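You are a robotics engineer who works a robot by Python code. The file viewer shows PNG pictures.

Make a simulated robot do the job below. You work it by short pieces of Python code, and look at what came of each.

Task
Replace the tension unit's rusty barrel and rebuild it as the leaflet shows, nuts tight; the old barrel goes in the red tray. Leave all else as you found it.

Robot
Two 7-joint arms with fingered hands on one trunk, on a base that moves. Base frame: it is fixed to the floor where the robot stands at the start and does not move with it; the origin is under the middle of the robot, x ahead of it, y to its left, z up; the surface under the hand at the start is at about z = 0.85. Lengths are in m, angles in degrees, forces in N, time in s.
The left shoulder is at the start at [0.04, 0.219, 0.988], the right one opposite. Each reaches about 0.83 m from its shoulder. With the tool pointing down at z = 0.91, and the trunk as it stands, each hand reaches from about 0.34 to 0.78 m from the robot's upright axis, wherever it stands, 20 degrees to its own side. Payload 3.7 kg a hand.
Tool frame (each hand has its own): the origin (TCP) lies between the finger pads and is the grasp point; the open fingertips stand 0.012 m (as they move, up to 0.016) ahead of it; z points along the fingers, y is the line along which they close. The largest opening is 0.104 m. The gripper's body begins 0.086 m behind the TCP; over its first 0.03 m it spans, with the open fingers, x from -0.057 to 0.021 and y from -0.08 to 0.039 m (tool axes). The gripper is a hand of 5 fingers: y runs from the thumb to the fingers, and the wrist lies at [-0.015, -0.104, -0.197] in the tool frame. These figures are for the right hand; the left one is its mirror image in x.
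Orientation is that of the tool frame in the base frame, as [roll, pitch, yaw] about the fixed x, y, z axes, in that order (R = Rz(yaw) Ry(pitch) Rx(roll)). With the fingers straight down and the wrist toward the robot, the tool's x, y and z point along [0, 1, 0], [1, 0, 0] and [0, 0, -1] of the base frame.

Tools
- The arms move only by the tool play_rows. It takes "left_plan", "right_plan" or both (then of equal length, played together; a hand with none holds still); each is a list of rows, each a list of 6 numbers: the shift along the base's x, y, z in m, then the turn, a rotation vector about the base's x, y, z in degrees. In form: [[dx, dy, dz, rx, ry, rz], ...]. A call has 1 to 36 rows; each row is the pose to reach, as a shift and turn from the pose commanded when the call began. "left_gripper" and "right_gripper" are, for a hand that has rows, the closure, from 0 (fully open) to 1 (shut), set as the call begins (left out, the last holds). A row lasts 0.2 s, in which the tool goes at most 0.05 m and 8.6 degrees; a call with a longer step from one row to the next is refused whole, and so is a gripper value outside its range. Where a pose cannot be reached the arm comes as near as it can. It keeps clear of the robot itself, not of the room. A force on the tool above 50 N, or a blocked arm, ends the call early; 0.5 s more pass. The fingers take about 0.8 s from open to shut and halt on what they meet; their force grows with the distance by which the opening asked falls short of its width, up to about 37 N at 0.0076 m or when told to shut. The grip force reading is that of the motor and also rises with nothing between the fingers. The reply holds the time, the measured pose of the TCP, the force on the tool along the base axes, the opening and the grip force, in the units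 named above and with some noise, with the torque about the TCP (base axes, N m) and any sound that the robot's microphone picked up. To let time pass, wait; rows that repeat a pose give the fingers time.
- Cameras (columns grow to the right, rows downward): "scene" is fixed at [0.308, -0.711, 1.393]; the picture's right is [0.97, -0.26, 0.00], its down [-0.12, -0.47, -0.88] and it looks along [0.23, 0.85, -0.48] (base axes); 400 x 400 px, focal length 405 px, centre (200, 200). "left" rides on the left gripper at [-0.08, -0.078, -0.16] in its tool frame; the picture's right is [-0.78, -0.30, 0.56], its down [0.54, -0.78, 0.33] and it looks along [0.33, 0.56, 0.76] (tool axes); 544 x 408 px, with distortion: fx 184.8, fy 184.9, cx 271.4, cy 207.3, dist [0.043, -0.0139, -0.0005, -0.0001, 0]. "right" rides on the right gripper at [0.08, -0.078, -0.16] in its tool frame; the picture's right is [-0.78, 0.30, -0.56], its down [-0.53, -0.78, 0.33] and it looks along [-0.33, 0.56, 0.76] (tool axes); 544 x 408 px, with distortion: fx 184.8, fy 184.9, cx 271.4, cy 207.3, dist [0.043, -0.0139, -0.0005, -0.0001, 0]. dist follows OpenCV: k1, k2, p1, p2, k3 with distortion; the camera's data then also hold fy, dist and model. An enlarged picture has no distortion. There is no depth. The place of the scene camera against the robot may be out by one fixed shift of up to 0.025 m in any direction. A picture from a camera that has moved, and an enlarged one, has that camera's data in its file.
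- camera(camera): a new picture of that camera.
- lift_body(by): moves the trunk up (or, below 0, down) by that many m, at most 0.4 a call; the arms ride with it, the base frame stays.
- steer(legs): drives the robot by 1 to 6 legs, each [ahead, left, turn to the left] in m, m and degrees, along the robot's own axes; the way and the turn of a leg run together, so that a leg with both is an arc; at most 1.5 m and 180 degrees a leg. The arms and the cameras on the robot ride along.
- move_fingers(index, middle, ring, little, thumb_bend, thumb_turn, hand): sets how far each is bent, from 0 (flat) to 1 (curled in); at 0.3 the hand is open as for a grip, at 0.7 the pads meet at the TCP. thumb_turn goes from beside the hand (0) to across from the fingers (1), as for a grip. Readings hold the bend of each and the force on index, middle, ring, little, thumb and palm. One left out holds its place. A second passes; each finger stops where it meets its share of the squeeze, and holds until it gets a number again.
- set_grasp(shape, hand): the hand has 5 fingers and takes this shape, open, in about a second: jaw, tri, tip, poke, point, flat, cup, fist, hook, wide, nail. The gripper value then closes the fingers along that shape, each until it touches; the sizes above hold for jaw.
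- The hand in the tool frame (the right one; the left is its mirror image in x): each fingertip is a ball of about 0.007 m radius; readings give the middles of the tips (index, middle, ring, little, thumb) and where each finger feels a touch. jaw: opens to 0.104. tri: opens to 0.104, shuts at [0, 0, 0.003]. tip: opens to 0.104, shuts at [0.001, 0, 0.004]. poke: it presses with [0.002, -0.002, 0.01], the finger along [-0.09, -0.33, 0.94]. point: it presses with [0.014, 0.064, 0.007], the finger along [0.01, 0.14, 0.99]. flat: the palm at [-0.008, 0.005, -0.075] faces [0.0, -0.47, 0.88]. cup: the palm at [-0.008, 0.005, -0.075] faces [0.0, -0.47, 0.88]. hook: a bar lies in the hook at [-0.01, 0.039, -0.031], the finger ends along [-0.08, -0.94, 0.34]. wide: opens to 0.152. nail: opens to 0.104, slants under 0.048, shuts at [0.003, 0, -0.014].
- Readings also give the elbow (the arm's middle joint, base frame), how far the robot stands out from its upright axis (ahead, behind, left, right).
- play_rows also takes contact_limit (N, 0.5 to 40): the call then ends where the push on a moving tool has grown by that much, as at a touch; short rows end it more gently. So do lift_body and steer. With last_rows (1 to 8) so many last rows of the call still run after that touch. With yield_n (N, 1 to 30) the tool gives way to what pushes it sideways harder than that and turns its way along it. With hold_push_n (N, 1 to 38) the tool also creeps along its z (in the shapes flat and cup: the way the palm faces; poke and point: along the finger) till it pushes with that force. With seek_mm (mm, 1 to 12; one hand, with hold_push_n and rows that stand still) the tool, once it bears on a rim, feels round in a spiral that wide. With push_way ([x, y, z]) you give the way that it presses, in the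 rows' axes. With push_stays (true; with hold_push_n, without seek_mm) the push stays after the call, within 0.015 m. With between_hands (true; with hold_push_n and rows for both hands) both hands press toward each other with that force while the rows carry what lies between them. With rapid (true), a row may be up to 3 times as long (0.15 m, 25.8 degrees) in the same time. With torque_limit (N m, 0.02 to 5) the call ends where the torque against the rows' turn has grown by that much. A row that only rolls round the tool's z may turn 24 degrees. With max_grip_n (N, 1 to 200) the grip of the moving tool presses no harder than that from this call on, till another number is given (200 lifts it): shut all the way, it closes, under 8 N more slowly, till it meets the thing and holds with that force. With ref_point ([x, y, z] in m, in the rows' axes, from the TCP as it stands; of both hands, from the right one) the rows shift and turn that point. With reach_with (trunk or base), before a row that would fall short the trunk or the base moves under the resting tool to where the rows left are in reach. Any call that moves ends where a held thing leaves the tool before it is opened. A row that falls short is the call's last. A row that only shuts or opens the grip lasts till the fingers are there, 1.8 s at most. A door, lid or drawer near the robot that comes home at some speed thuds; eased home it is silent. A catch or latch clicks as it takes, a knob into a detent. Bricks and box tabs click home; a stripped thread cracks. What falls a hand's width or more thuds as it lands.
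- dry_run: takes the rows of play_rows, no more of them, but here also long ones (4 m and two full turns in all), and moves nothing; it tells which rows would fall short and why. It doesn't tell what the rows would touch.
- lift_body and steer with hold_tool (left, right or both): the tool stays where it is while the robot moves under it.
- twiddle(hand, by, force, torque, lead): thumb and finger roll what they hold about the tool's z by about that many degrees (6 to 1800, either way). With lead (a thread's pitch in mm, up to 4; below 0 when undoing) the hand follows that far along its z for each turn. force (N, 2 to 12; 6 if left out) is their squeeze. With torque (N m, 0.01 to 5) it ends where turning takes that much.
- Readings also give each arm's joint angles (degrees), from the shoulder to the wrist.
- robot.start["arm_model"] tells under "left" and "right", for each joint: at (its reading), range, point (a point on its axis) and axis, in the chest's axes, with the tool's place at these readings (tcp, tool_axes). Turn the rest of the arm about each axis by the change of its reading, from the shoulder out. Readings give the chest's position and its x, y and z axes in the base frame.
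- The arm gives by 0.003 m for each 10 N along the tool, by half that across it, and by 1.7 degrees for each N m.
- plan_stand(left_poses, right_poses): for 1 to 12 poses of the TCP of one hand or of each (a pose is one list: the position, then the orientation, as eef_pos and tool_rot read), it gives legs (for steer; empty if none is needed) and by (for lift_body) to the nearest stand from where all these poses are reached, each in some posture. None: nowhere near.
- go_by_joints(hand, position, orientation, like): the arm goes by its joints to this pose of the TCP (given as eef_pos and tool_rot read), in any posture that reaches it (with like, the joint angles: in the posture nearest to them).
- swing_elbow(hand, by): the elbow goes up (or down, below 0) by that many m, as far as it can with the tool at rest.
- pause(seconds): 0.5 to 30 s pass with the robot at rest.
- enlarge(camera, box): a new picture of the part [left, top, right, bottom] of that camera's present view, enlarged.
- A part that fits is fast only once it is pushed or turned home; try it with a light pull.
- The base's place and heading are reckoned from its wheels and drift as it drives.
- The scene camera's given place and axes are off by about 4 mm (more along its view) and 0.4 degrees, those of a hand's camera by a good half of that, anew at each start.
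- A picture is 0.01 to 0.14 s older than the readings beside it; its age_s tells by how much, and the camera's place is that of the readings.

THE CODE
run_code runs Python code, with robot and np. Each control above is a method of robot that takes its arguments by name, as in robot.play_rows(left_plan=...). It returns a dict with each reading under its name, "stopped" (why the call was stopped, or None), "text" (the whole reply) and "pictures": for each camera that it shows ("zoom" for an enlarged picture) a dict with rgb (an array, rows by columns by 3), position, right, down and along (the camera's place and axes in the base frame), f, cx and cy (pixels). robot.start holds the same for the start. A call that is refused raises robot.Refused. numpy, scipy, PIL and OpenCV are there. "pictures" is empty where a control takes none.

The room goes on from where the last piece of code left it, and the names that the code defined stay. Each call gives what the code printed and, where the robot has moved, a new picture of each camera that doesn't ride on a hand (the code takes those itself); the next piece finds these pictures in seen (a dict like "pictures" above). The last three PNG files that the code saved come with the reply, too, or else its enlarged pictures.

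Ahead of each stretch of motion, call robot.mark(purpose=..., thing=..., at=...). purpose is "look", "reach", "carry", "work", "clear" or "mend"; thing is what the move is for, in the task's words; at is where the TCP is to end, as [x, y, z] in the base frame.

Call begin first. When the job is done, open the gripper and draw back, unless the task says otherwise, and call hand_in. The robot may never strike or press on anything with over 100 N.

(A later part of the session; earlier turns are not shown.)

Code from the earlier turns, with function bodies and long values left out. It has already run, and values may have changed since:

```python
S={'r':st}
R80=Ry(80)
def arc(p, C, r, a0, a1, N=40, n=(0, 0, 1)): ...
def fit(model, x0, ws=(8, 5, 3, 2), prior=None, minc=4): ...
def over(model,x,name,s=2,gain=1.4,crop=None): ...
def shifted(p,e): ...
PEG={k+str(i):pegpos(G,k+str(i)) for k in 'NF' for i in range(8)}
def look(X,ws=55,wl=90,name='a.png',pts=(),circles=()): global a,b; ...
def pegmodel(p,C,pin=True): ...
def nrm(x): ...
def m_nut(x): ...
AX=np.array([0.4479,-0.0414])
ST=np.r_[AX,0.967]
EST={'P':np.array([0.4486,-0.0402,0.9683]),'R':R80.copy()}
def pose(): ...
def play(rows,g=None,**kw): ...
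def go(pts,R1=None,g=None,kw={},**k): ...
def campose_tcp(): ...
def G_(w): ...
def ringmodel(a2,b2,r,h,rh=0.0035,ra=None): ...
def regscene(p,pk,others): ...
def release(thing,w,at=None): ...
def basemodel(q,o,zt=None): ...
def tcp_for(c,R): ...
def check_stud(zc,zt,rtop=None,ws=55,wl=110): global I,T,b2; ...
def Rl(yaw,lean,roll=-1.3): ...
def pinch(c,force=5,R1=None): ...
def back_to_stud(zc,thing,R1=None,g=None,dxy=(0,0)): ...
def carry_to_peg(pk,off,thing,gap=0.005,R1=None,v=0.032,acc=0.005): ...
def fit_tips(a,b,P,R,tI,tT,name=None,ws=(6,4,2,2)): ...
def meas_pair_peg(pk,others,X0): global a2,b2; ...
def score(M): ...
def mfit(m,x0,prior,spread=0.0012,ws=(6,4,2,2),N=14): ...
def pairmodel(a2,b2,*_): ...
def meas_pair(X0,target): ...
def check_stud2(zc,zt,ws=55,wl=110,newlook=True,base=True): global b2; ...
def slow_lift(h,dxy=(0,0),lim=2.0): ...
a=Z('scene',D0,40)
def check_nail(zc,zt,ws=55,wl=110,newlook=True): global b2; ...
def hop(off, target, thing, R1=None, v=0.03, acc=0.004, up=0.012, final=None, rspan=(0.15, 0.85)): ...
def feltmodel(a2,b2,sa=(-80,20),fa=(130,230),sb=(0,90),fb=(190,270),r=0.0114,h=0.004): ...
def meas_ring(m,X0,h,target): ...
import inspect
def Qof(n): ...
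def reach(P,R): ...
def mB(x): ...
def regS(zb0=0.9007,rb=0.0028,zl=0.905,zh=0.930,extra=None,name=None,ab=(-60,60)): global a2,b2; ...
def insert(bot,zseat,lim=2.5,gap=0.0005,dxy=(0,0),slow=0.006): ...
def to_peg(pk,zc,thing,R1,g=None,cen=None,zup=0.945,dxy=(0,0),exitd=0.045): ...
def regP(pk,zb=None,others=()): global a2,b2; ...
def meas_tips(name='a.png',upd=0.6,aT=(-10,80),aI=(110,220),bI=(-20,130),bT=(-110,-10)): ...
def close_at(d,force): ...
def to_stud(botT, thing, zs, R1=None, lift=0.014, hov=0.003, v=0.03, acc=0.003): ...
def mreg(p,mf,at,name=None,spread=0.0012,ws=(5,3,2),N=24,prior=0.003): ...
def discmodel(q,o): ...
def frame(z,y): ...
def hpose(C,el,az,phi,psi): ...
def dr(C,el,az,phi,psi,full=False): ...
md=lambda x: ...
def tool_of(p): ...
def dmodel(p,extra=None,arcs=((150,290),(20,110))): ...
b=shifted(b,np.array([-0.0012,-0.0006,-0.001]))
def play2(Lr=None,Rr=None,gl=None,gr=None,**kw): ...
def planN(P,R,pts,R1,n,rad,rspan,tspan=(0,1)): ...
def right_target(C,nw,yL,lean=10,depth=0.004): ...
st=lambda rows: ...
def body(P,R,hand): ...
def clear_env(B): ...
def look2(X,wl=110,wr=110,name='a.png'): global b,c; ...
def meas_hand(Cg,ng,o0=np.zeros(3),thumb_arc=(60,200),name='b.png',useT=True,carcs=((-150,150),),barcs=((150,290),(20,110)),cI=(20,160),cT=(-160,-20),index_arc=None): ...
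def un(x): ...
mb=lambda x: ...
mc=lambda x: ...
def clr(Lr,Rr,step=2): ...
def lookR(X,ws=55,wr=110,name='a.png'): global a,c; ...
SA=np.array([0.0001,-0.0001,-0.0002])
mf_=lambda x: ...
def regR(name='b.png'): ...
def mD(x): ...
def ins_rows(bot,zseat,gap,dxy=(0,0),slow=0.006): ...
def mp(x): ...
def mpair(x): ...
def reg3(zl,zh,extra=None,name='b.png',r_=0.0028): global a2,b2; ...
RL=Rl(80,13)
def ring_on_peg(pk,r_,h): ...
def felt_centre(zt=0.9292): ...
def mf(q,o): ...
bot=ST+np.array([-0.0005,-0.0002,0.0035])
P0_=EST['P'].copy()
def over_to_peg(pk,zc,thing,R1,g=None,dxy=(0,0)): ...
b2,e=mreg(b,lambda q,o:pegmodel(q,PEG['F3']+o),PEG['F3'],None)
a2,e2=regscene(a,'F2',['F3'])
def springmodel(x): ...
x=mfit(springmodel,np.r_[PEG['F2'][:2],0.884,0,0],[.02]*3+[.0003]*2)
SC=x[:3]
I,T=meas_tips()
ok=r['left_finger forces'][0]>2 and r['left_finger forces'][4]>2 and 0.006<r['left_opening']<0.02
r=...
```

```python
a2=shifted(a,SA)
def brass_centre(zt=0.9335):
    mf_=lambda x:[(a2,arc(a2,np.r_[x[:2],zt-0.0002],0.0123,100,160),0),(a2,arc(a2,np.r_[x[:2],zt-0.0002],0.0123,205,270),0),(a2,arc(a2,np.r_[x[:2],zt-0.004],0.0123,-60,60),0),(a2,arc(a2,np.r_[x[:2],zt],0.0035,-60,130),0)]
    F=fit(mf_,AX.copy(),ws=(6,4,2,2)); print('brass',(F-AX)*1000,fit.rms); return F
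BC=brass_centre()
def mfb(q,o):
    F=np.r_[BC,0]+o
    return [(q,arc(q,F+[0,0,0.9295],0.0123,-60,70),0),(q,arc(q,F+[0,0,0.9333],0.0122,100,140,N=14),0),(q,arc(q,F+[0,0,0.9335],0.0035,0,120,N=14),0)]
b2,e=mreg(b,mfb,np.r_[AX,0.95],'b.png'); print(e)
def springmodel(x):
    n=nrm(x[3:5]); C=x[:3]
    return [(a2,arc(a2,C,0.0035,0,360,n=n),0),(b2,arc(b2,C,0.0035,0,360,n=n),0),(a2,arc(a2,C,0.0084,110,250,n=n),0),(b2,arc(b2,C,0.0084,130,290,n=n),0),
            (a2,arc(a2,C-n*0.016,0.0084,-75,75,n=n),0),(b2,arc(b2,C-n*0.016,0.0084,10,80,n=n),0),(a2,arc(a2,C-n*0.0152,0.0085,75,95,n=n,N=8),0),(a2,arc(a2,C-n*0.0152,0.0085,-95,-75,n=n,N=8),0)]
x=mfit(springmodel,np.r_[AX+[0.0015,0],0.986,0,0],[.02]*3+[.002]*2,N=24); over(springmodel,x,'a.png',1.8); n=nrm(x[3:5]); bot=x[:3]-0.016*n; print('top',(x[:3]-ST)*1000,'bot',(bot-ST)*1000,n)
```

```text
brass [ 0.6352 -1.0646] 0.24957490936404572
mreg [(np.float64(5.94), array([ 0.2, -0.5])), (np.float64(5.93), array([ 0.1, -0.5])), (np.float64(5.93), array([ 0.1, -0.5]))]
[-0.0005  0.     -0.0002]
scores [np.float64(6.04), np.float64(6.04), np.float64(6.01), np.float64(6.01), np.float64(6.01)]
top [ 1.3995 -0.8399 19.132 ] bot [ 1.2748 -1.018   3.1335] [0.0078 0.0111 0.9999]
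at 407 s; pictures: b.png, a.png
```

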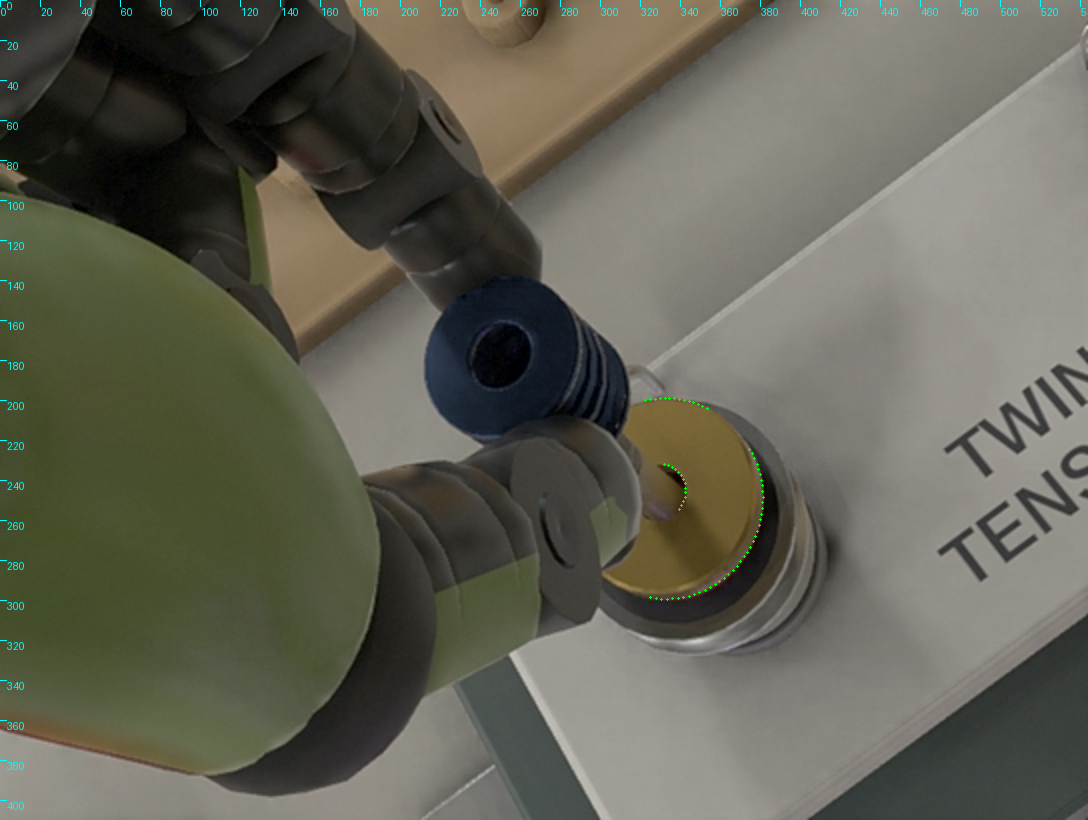

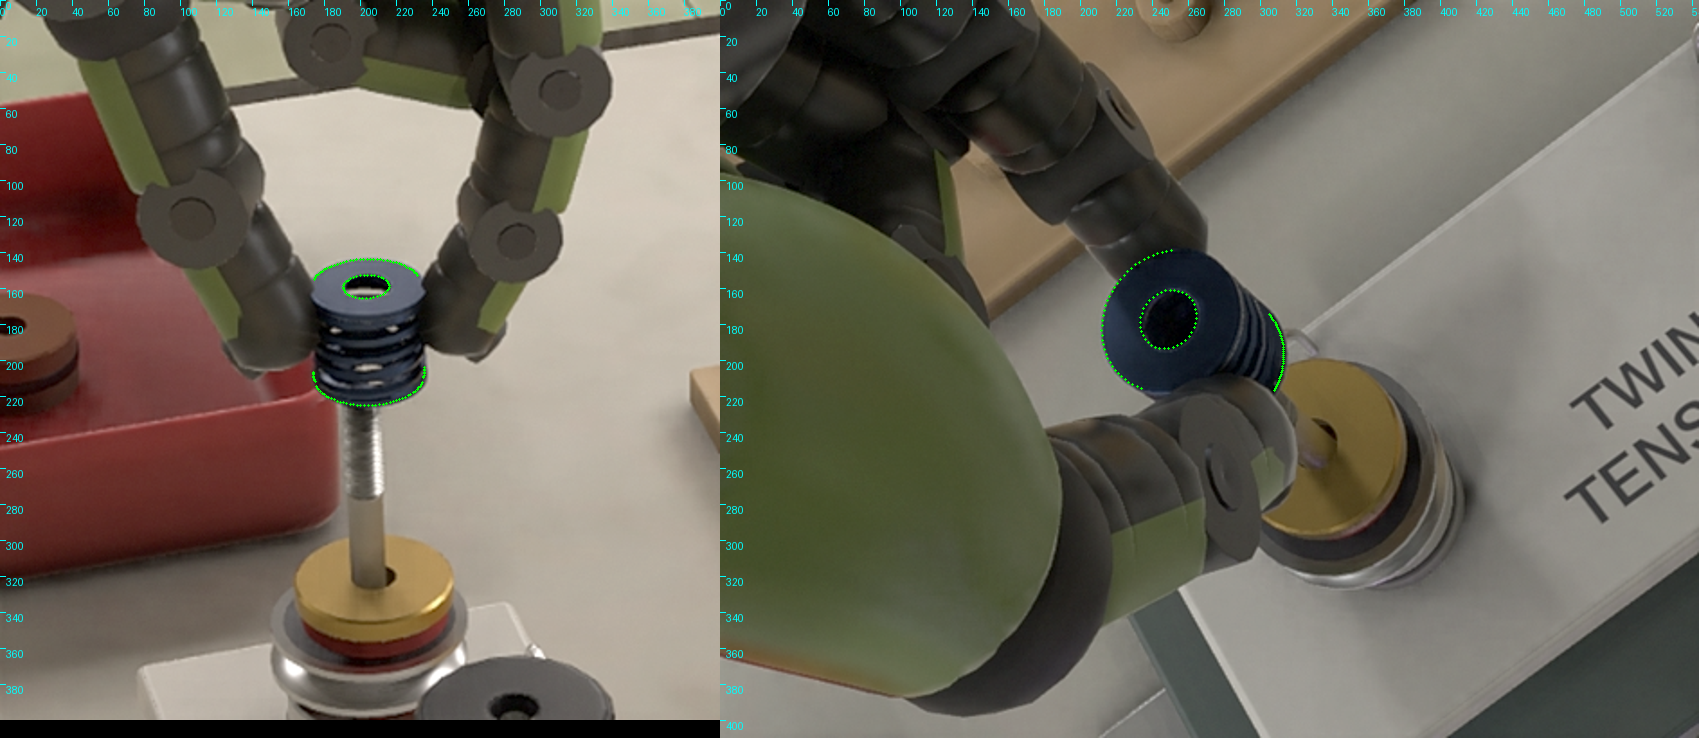

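```python
bot=ST+np.array([0.0015,-0.0007,0.003]); P0_=EST['P'].copy()
r=insert(bot,0.9333,gap=0.0006,lim=2.0,slow=0.008)
print(EST['P']-P0_)
look(np.r_[AX,0.945],55,110)
```

```text
t 409.7 stop None pos [0.4464, -0.04, 0.9487] [178.4, 12.2, 79.8] F [0.2, -0.9, -0.4] open 0.0145 ff 4.7 [3.8, 0.0, 0.0, 0.0, 3.5, 0.1] 
  tips [-0.0002, 0.0132, 0.0043] [0.0085, -0.0032, -0.0571] [-0.0005, -0.0136, 0.0019] {'left_touch': [[0.0, 0.0082, 0.0039], None, None, None, [-0.0011, -0.0071, 0.0026]]}
[-0.0015  0.0007 -0.0361]
at 410 s; pictures: scene, a.png
```

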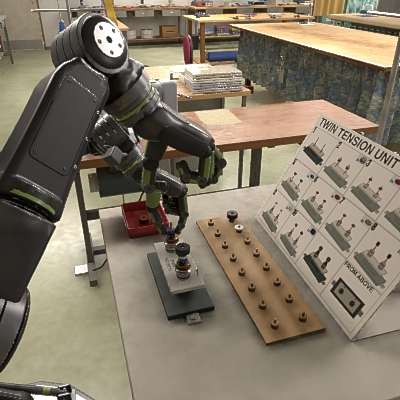

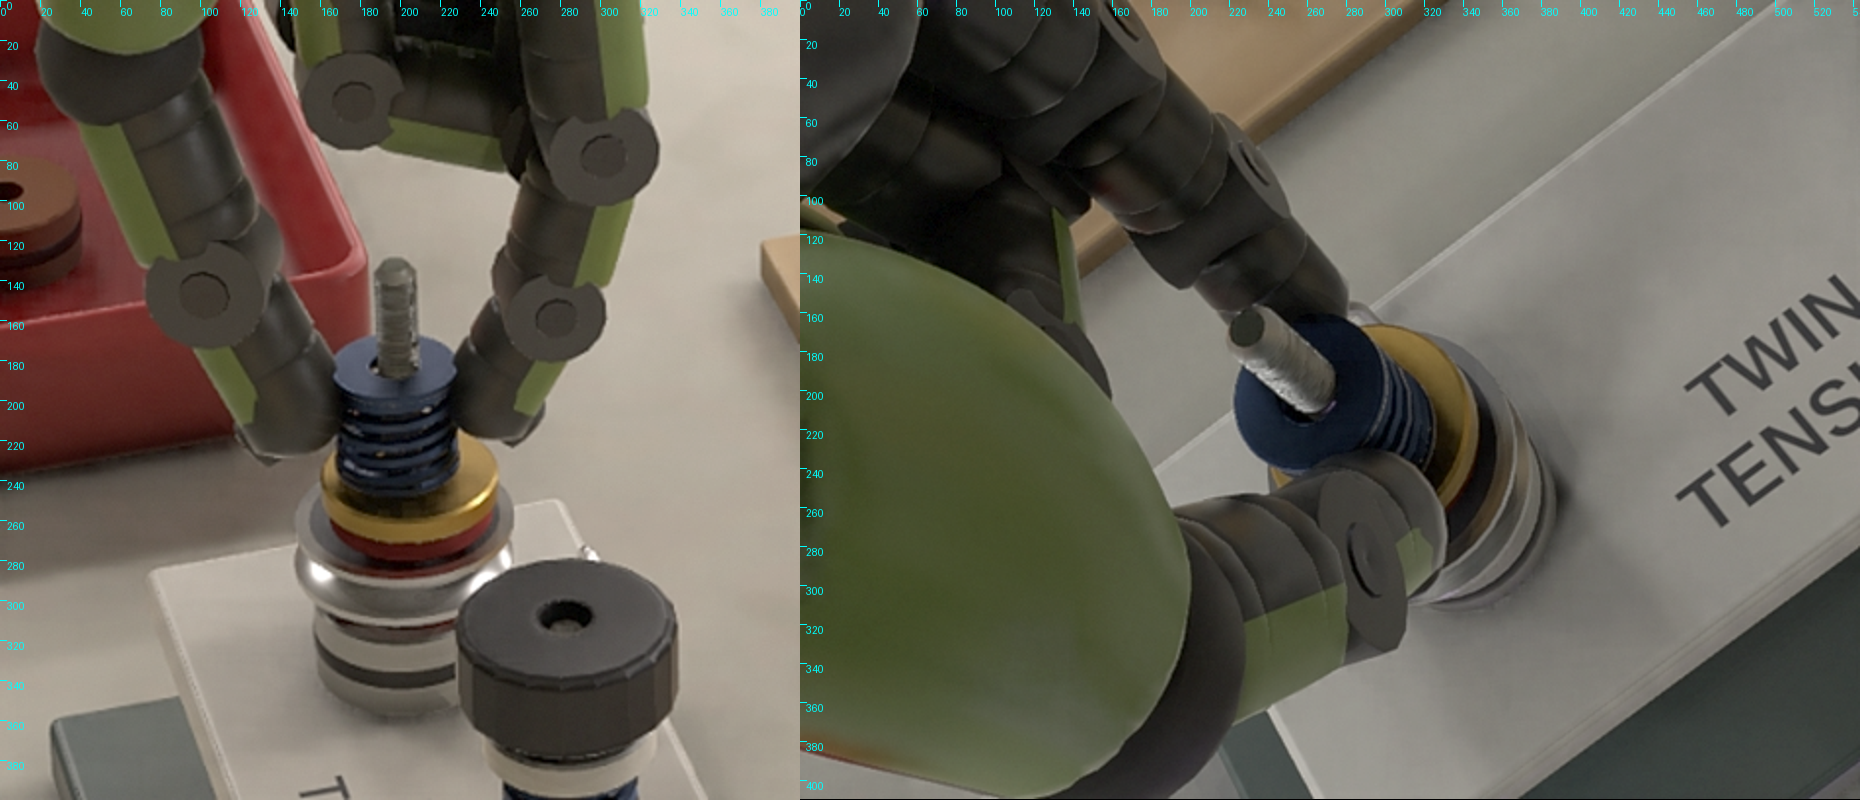

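```python
release('spring',0.032)
EST['P']=0.6*EST['P']+0.4*(np.array(S['r']['left_eef_pos'])+campose_tcp())/2
r=over_to_peg('F1',0.8707,'white washer',RL,dxy=(-0.0006,-0.0005))
look(PEG['F1']-[0,0,0.004],55,110,name='c.png'); regP('F1',others=['F2'])
WC=ring_on_peg('F1',0.011,0.0047); I,T=meas_tips(); print('mid-ring',((I+T)/2-np.r_[WC,0.8704])*1000)
```

```text
t 411.0 stop None pos [0.4464, -0.0399, 0.9488] [178.4, 12.2, 79.8] F [0.2, -0.9, -0.6] open 0.0322 ff 0.1 [0.1, 0.0, 0.0, 0.0, 0.0, 0.0] 
  tips [-0.0002, 0.0232, 0.0032] [0.0094, -0.0044, -0.0476] [0.0009, -0.0252, 0.0033] {}
t 415.8 stop None pos [0.6305, 0.0453, 0.8746] [178.4, 12.2, 79.8] F [0.2, 0.5, 0.1] open 0.0321 ff 0.2 [0.0, 0.0, 0.0, 0.0, 0.0, 0.0] 
  tips [-0.0002, 0.0232, 0.0032] [0.0093, -0.0048, -0.0471] [0.0009, -0.0252, 0.0033] {}
reg [-0.0002  0.0011  0.0001] [-0.0003 -0.     -0.0002]
ring-peg [-1.0831 -0.4841]
scores [np.float64(5.71), np.float64(5.71), np.float64(5.71), np.float64(5.71), np.float64(5.7)]
vision [0.6299 0.0463 0.8748] [-0.0001  0.0003] est [0.6292 0.0461 0.874 ] read [0.6305, 0.0453, 0.8746] cam [0.6294 0.0455 0.8742] 
 I [0.6525 0.0414 0.8723] T [0.6054 0.0507 0.8708] mid [0.6289 0.046  0.8715]
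mid-ring [0.2832 0.6703 1.1338]
at 416 s; pictures: scene, c.png, b.png, a.png
```

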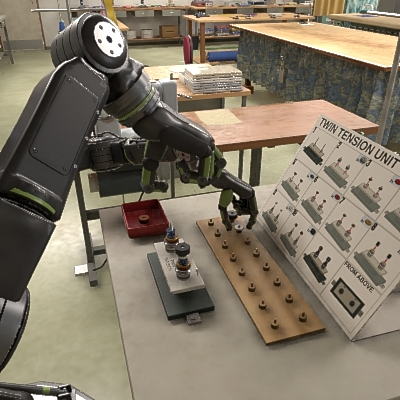

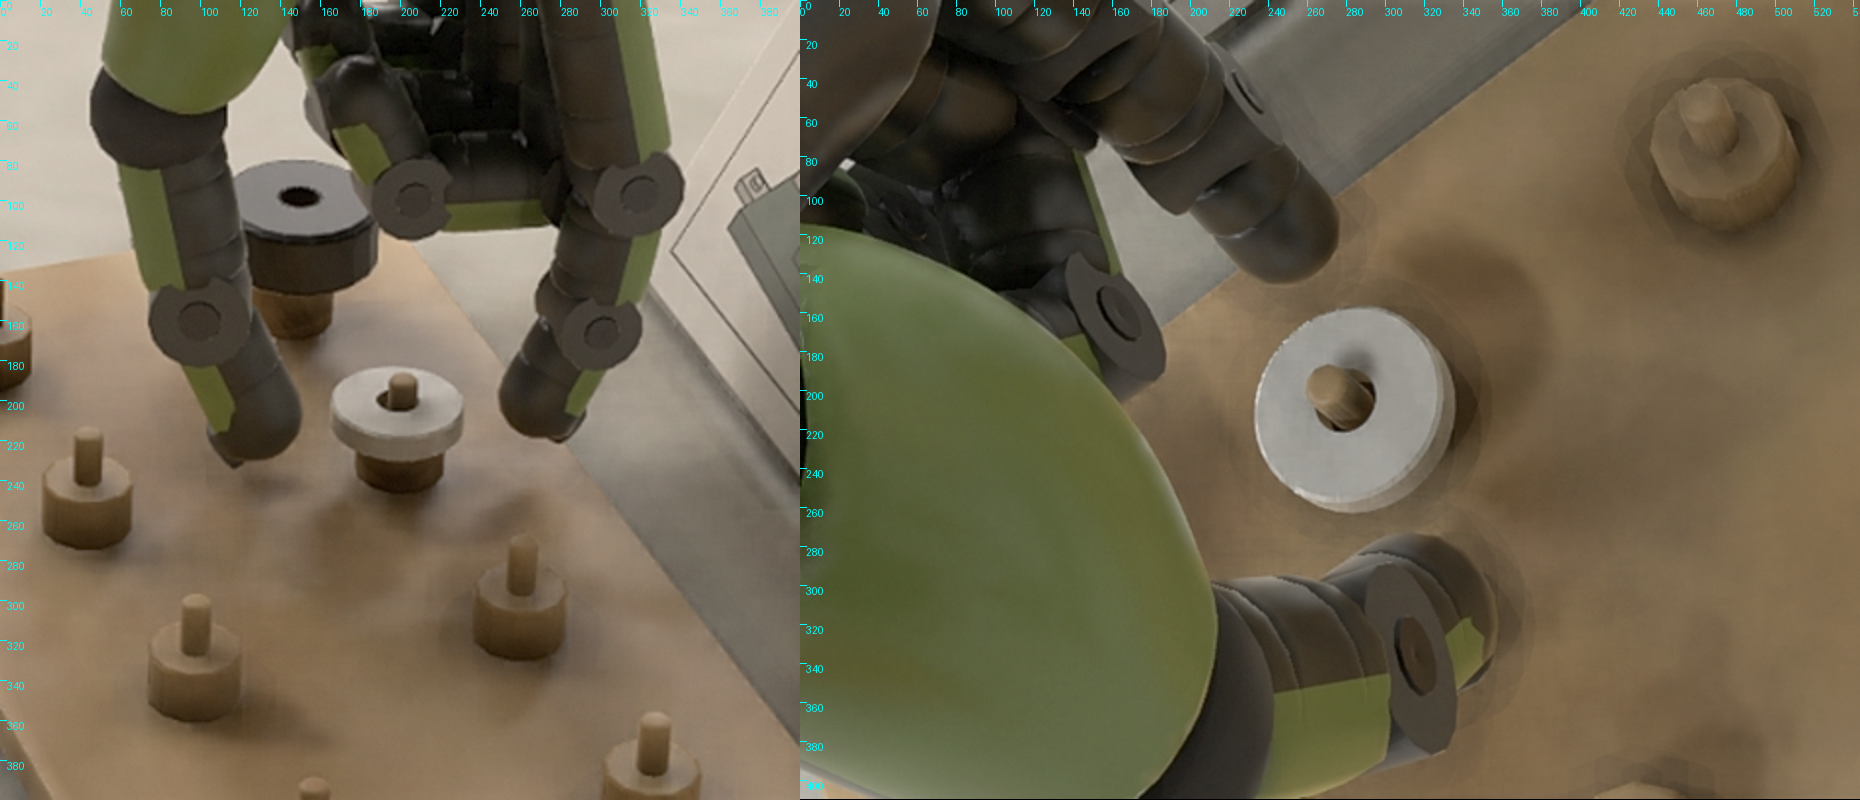

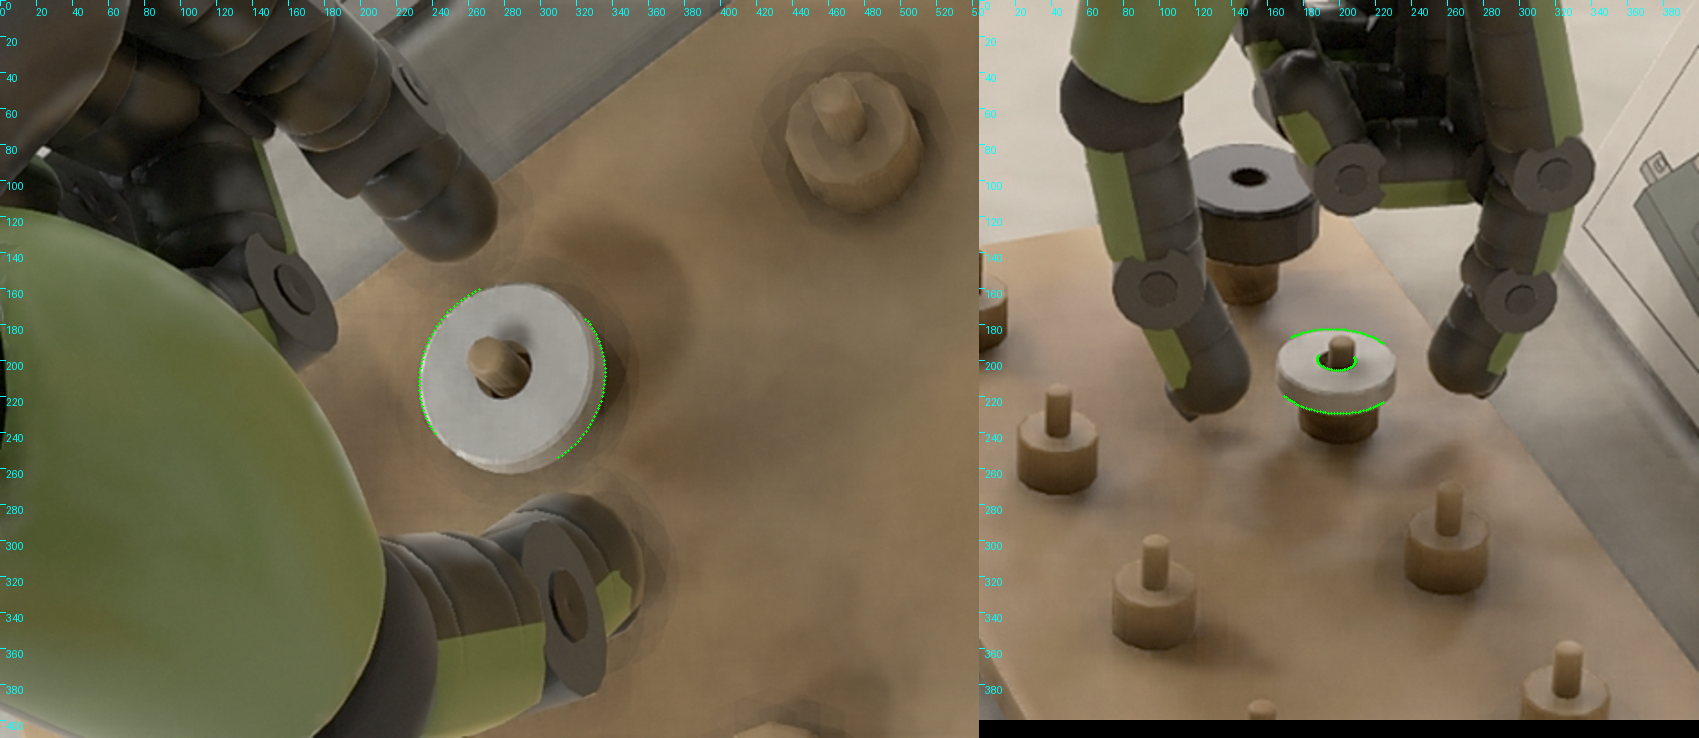

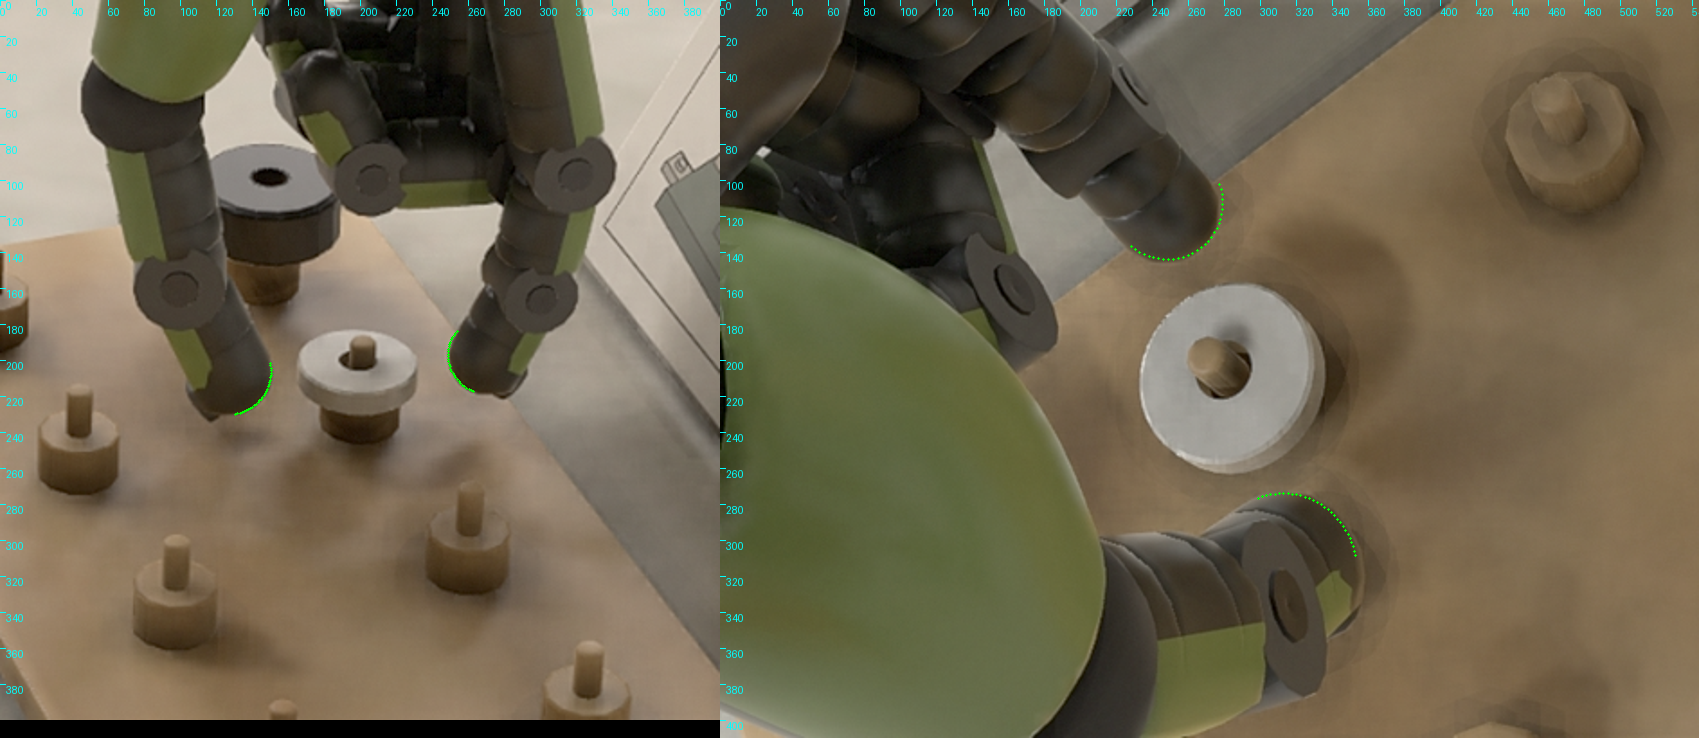

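```python
r=close_at(np.array([0.0003,-0.0005,-0.001]),4.5)
ok=r['left_finger forces'][0]>2 and r['left_finger forces'][4]>2 and 0.010<r['left_opening']<0.024
if ok:
    P,R=pose(); botT=R.T@(np.r_[WC+[0.0005,0.0001],0.868]-P); print(botT)
    r=to_stud(botT,'white washer',0.9497,hov=0.003)
    look(ST+[0,0,0.003],55,110,name='c.png'); a2=shifted(a,SA)
    BC=brass_centre(0.9332)
    def mfb(q,o):
        F=np.r_[BC,0]+o
        return [(q,arc(q,F+[0,0,0.9293],0.0123,-20,70),0),(q,arc(q,ST+o,0.0022,120,280,N=30),0)]
    b2,e=mreg(b,mfb,np.r_[AX,0.95],'b.png'); print(e)
    m=ringmodel(a2,b2,0.0109,0.0047); bot,n=meas_ring(m,np.r_[AX,0.9747],0.0047,ST)
else: look(PEG['F1']-[0,0,0.004],55,110)
```

```text
t 417.2 stop None pos [0.63, 0.0467, 0.873] [178.4, 12.2, 79.8] F [0.7, 0.2, 0.3] open 0.0139 ff 5.1 [4.1, 0.0, 0.0, 0.1, 3.5, 0.0] 
  tips [-0.0006, 0.0134, 0.0038] [0.0089, -0.0037, -0.0518] [0.0005, -0.0152, 0.0034] {'left_touch': [[0.0007, 0.0099, 0.0035], None, None, None, [0.0006, -0.0114, 0.0025]]}
[ 0.001  -0.001   0.0055]
t 422.2 stop None pos [0.4489, -0.0424, 0.9749] [178.4, 12.2, 79.8] F [-0.9, 0.3, -0.1] open 0.0148 ff 4.5 [3.9, 0.1, 0.0, 0.0, 4.1, 0.1] 
  tips [-0.0006, 0.0134, 0.0038] [0.0081, -0.0038, -0.0561] [0.0005, -0.0152, 0.0034] {'left_touch': [[0.0003, 0.0088, 0.0045], None, None, None, [-0.0004, -0.0114, 0.0027]]}
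brass [ 0.731  -0.6874] 0.4989109112976089
mreg [(np.float64(5.93), array([ 1.5, -0.5])), (np.float64(5.91), array([ 1.5, -0.5])), (np.float64(5.88), array([ 1.4, -0.5]))]
[-0.001   0.0012 -0.0002]
scores [np.float64(4.62), np.float64(4.62), np.float64(4.6), np.float64(4.6), np.float64(4.6)]
top [ 0.4476 -0.0421  0.9744] n [-0.0022  0.0265  0.9996] bottom-target (mm) [-0.2763 -0.8599  2.6552] bottom-tcp [-1.2038 -0.9488 -5.9029]
at 422 s; pictures: scene, c.png, b.png, a.png
```

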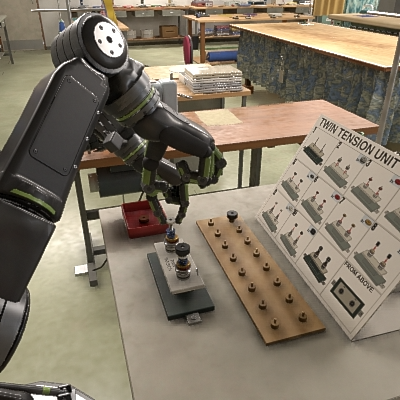

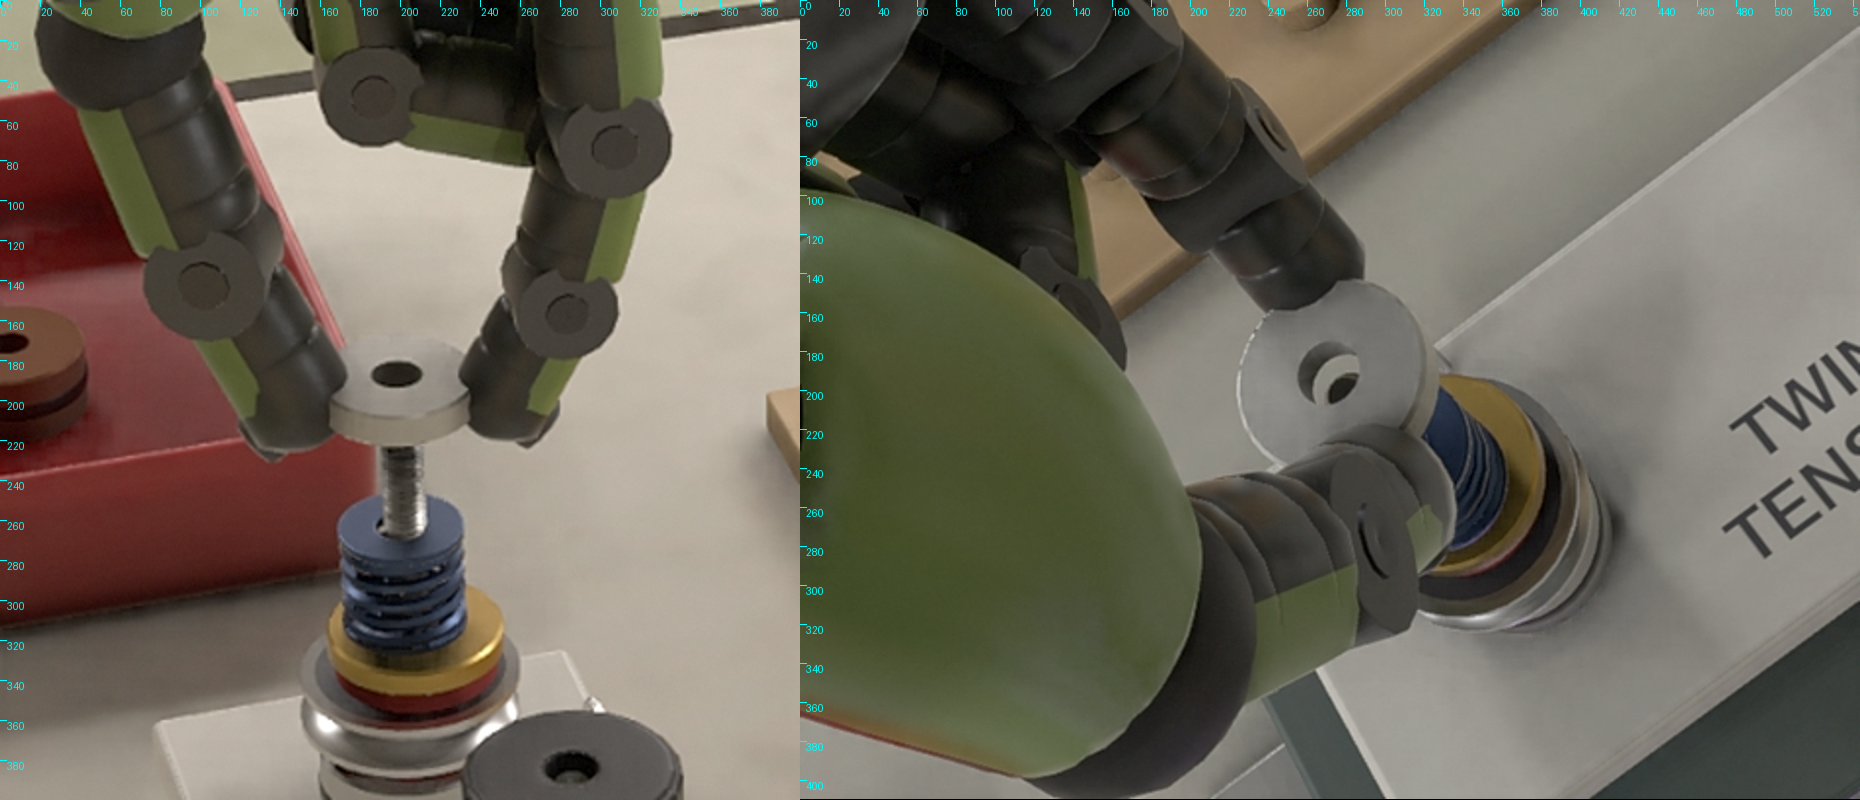

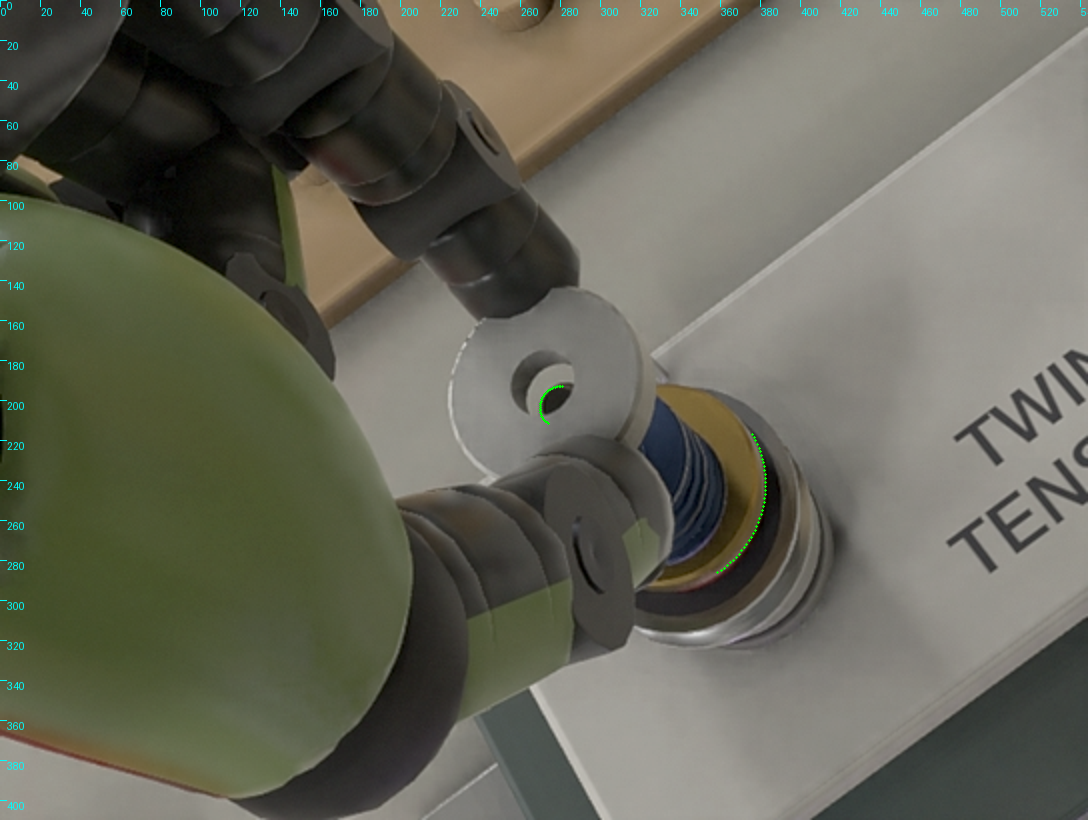

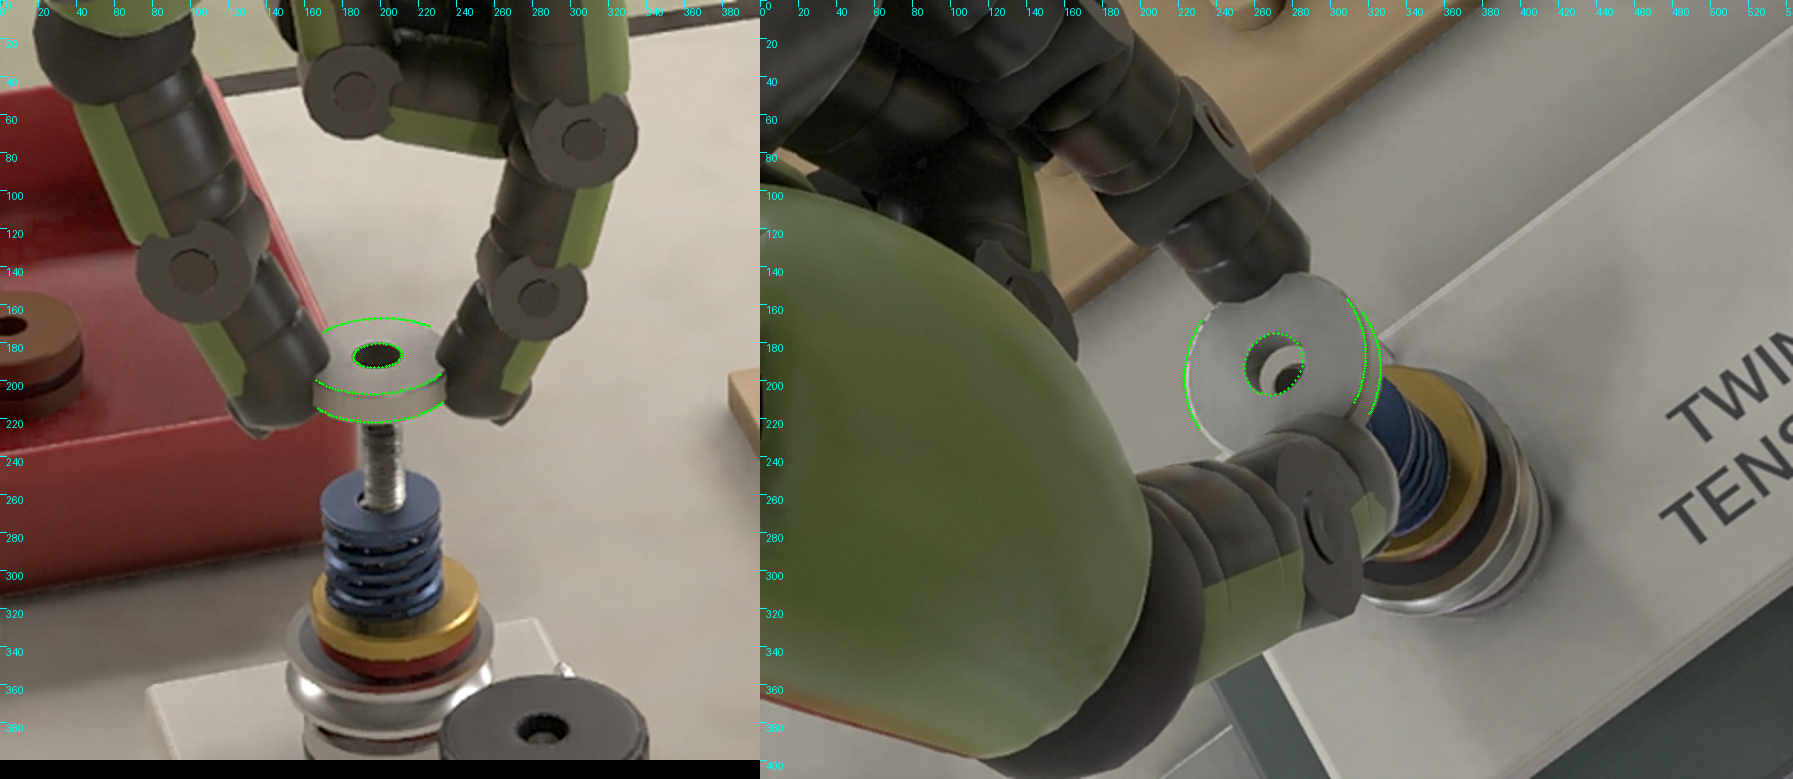

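```python
P0_=EST['P'].copy()
r=insert(bot+[0.0001,0,0],0.9495,gap=0.0005,lim=2.0,slow=0.008)
print(EST['P']-P0_)
look(np.r_[AX,0.95],55,110)
```

```text
t 424.6 stop None pos [0.449, -0.0423, 0.9545] [178.4, 12.3, 79.8] F [0.2, 0.4, -0.3] open 0.0148 ff 4.5 [4.1, 0.0, 0.1, 0.0, 4.0, 0.1] 
  tips [-0.0006, 0.0134, 0.0038] [0.0081, -0.0038, -0.0561] [0.0005, -0.0152, 0.0034] {'left_touch': [[0.0001, 0.0095, 0.0043], None, None, None, [0.0006, -0.0113, 0.0037]]}
[ 0.0002  0.0009 -0.0197]
at 425 s; pictures: scene, a.png
```

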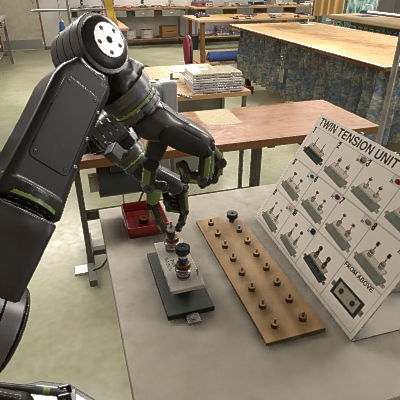

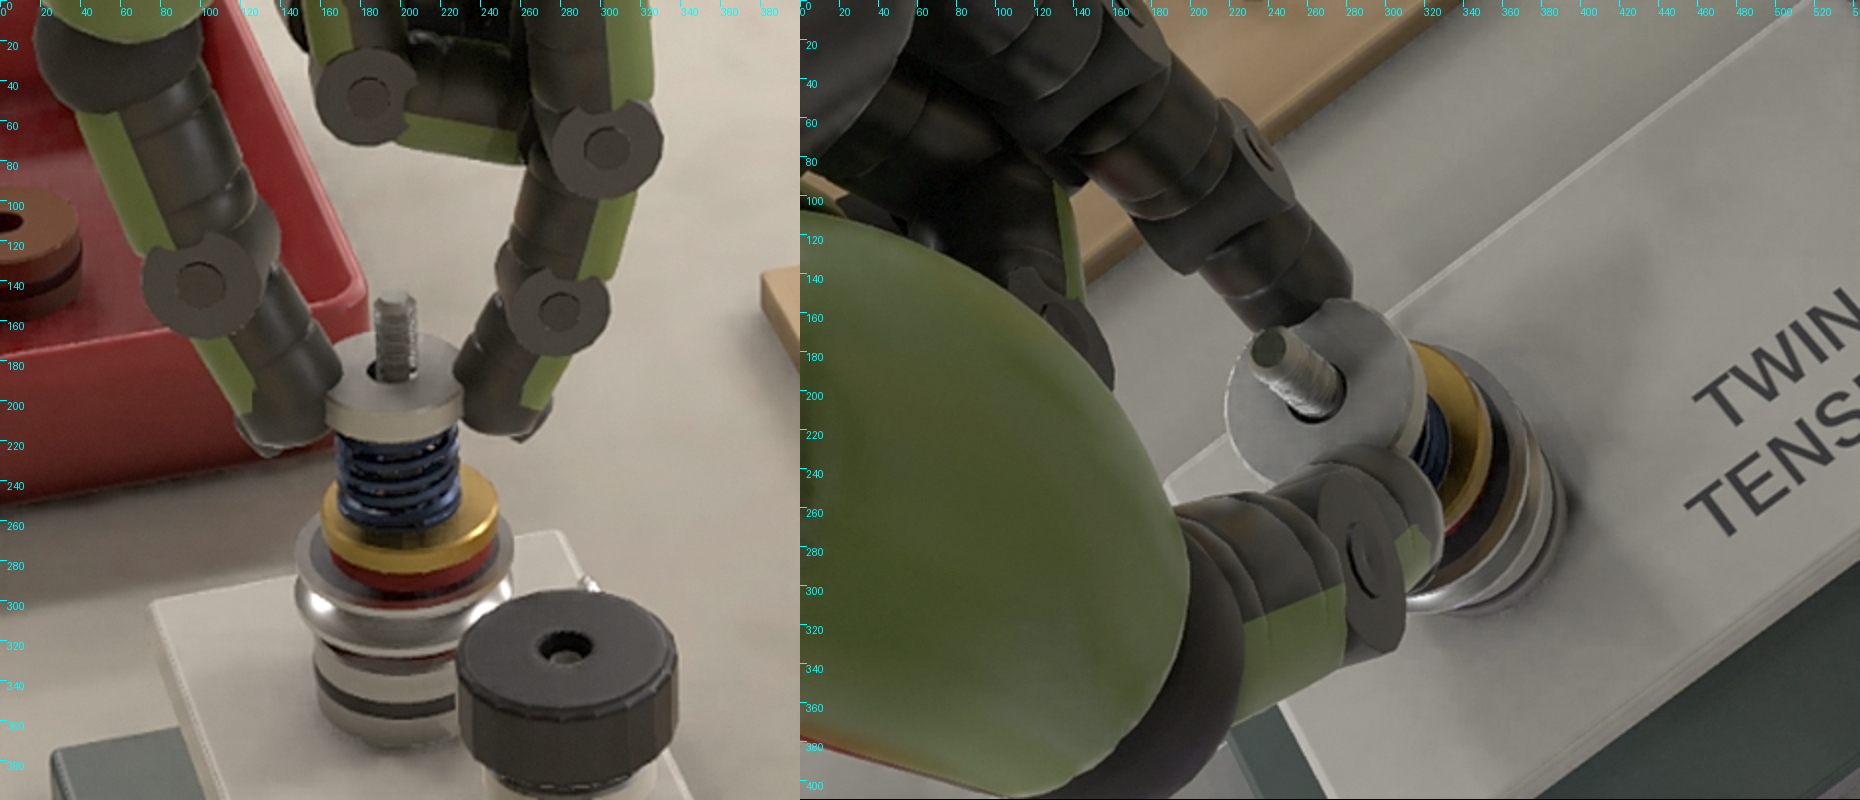

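```python
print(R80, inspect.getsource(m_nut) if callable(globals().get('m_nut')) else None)
release('white washer',0.038)
EST['P']=0.6*EST['P']+0.4*(np.array(S['r']['left_eef_pos'])+campose_tcp())/2
r=over_to_peg('F0',0.8773,'nut',R80)
look(PEG['F0'],55,110,name='c.png')
b2,e=mreg(b,lambda q,o:pegmodel(q,PEG['F1']+o),PEG['F1'],None); a2,e2=regscene(a,'F0',['F1']); print(e,e2)
def nutmodel(x):
    n=nrm(x[3:5]); C=x[:3]
    return [(a2,arc(a2,C,0.0035,0,360,n=n),1),(b2,arc(b2,C,0.0035,0,360,n=n),1),(a2,arc(a2,C-n*0.0006,0.0138,130,230,n=n),0),(b2,arc(b2,C-n*0.0006,0.0138,170,270,n=n),0),
            (a2,arc(a2,C-n*0.011,0.0138,-55,55,n=n),0),(b2,arc(b2,C-n*0.011,0.0138,10,80,n=n),0)]
x=mfit(nutmodel,np.r_[PEG['F0'][:2],0.883,0,0],[.02]*3+[.0003]*2); over(nutmodel,x,'b.png',1.8); NC=x[:3]; print(NC,nrm(x[3:5]),(NC-PEG['F0'])*1000)
I,T=meas_tips(); print('mid-nut',((I+T)/2-NC)*1000)
```

```text
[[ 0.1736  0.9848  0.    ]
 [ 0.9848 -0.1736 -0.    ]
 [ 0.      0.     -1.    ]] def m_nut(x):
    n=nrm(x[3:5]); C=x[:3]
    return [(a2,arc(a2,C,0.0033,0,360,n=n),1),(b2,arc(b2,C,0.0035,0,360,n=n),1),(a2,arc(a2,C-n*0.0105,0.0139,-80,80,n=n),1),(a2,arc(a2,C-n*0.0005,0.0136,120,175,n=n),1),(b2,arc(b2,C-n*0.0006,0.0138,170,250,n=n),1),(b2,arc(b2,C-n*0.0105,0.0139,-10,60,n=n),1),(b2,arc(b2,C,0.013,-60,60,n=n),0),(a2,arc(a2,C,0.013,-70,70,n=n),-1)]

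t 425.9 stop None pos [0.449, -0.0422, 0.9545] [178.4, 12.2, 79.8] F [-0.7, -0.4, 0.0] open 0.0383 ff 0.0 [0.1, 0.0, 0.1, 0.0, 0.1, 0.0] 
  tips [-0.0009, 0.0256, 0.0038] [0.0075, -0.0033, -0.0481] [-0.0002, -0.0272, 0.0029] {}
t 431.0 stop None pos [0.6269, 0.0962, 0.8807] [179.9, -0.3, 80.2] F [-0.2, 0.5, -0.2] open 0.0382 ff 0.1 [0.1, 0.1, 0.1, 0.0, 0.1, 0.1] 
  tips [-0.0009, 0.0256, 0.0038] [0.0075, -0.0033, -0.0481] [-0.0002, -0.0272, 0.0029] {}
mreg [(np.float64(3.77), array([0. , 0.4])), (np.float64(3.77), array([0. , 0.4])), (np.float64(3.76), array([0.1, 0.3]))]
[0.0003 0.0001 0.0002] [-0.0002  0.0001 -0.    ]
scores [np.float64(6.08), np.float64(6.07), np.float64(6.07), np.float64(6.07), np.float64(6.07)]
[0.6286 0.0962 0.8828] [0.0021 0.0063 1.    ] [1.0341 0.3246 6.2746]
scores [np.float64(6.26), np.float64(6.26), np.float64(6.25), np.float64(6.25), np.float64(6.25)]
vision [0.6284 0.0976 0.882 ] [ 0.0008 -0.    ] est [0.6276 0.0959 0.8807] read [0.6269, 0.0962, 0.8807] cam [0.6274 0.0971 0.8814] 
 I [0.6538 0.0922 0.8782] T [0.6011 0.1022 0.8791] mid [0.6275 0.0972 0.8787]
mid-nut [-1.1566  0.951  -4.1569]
at 431 s; pictures: scene, c.png, b.png, a.png
```

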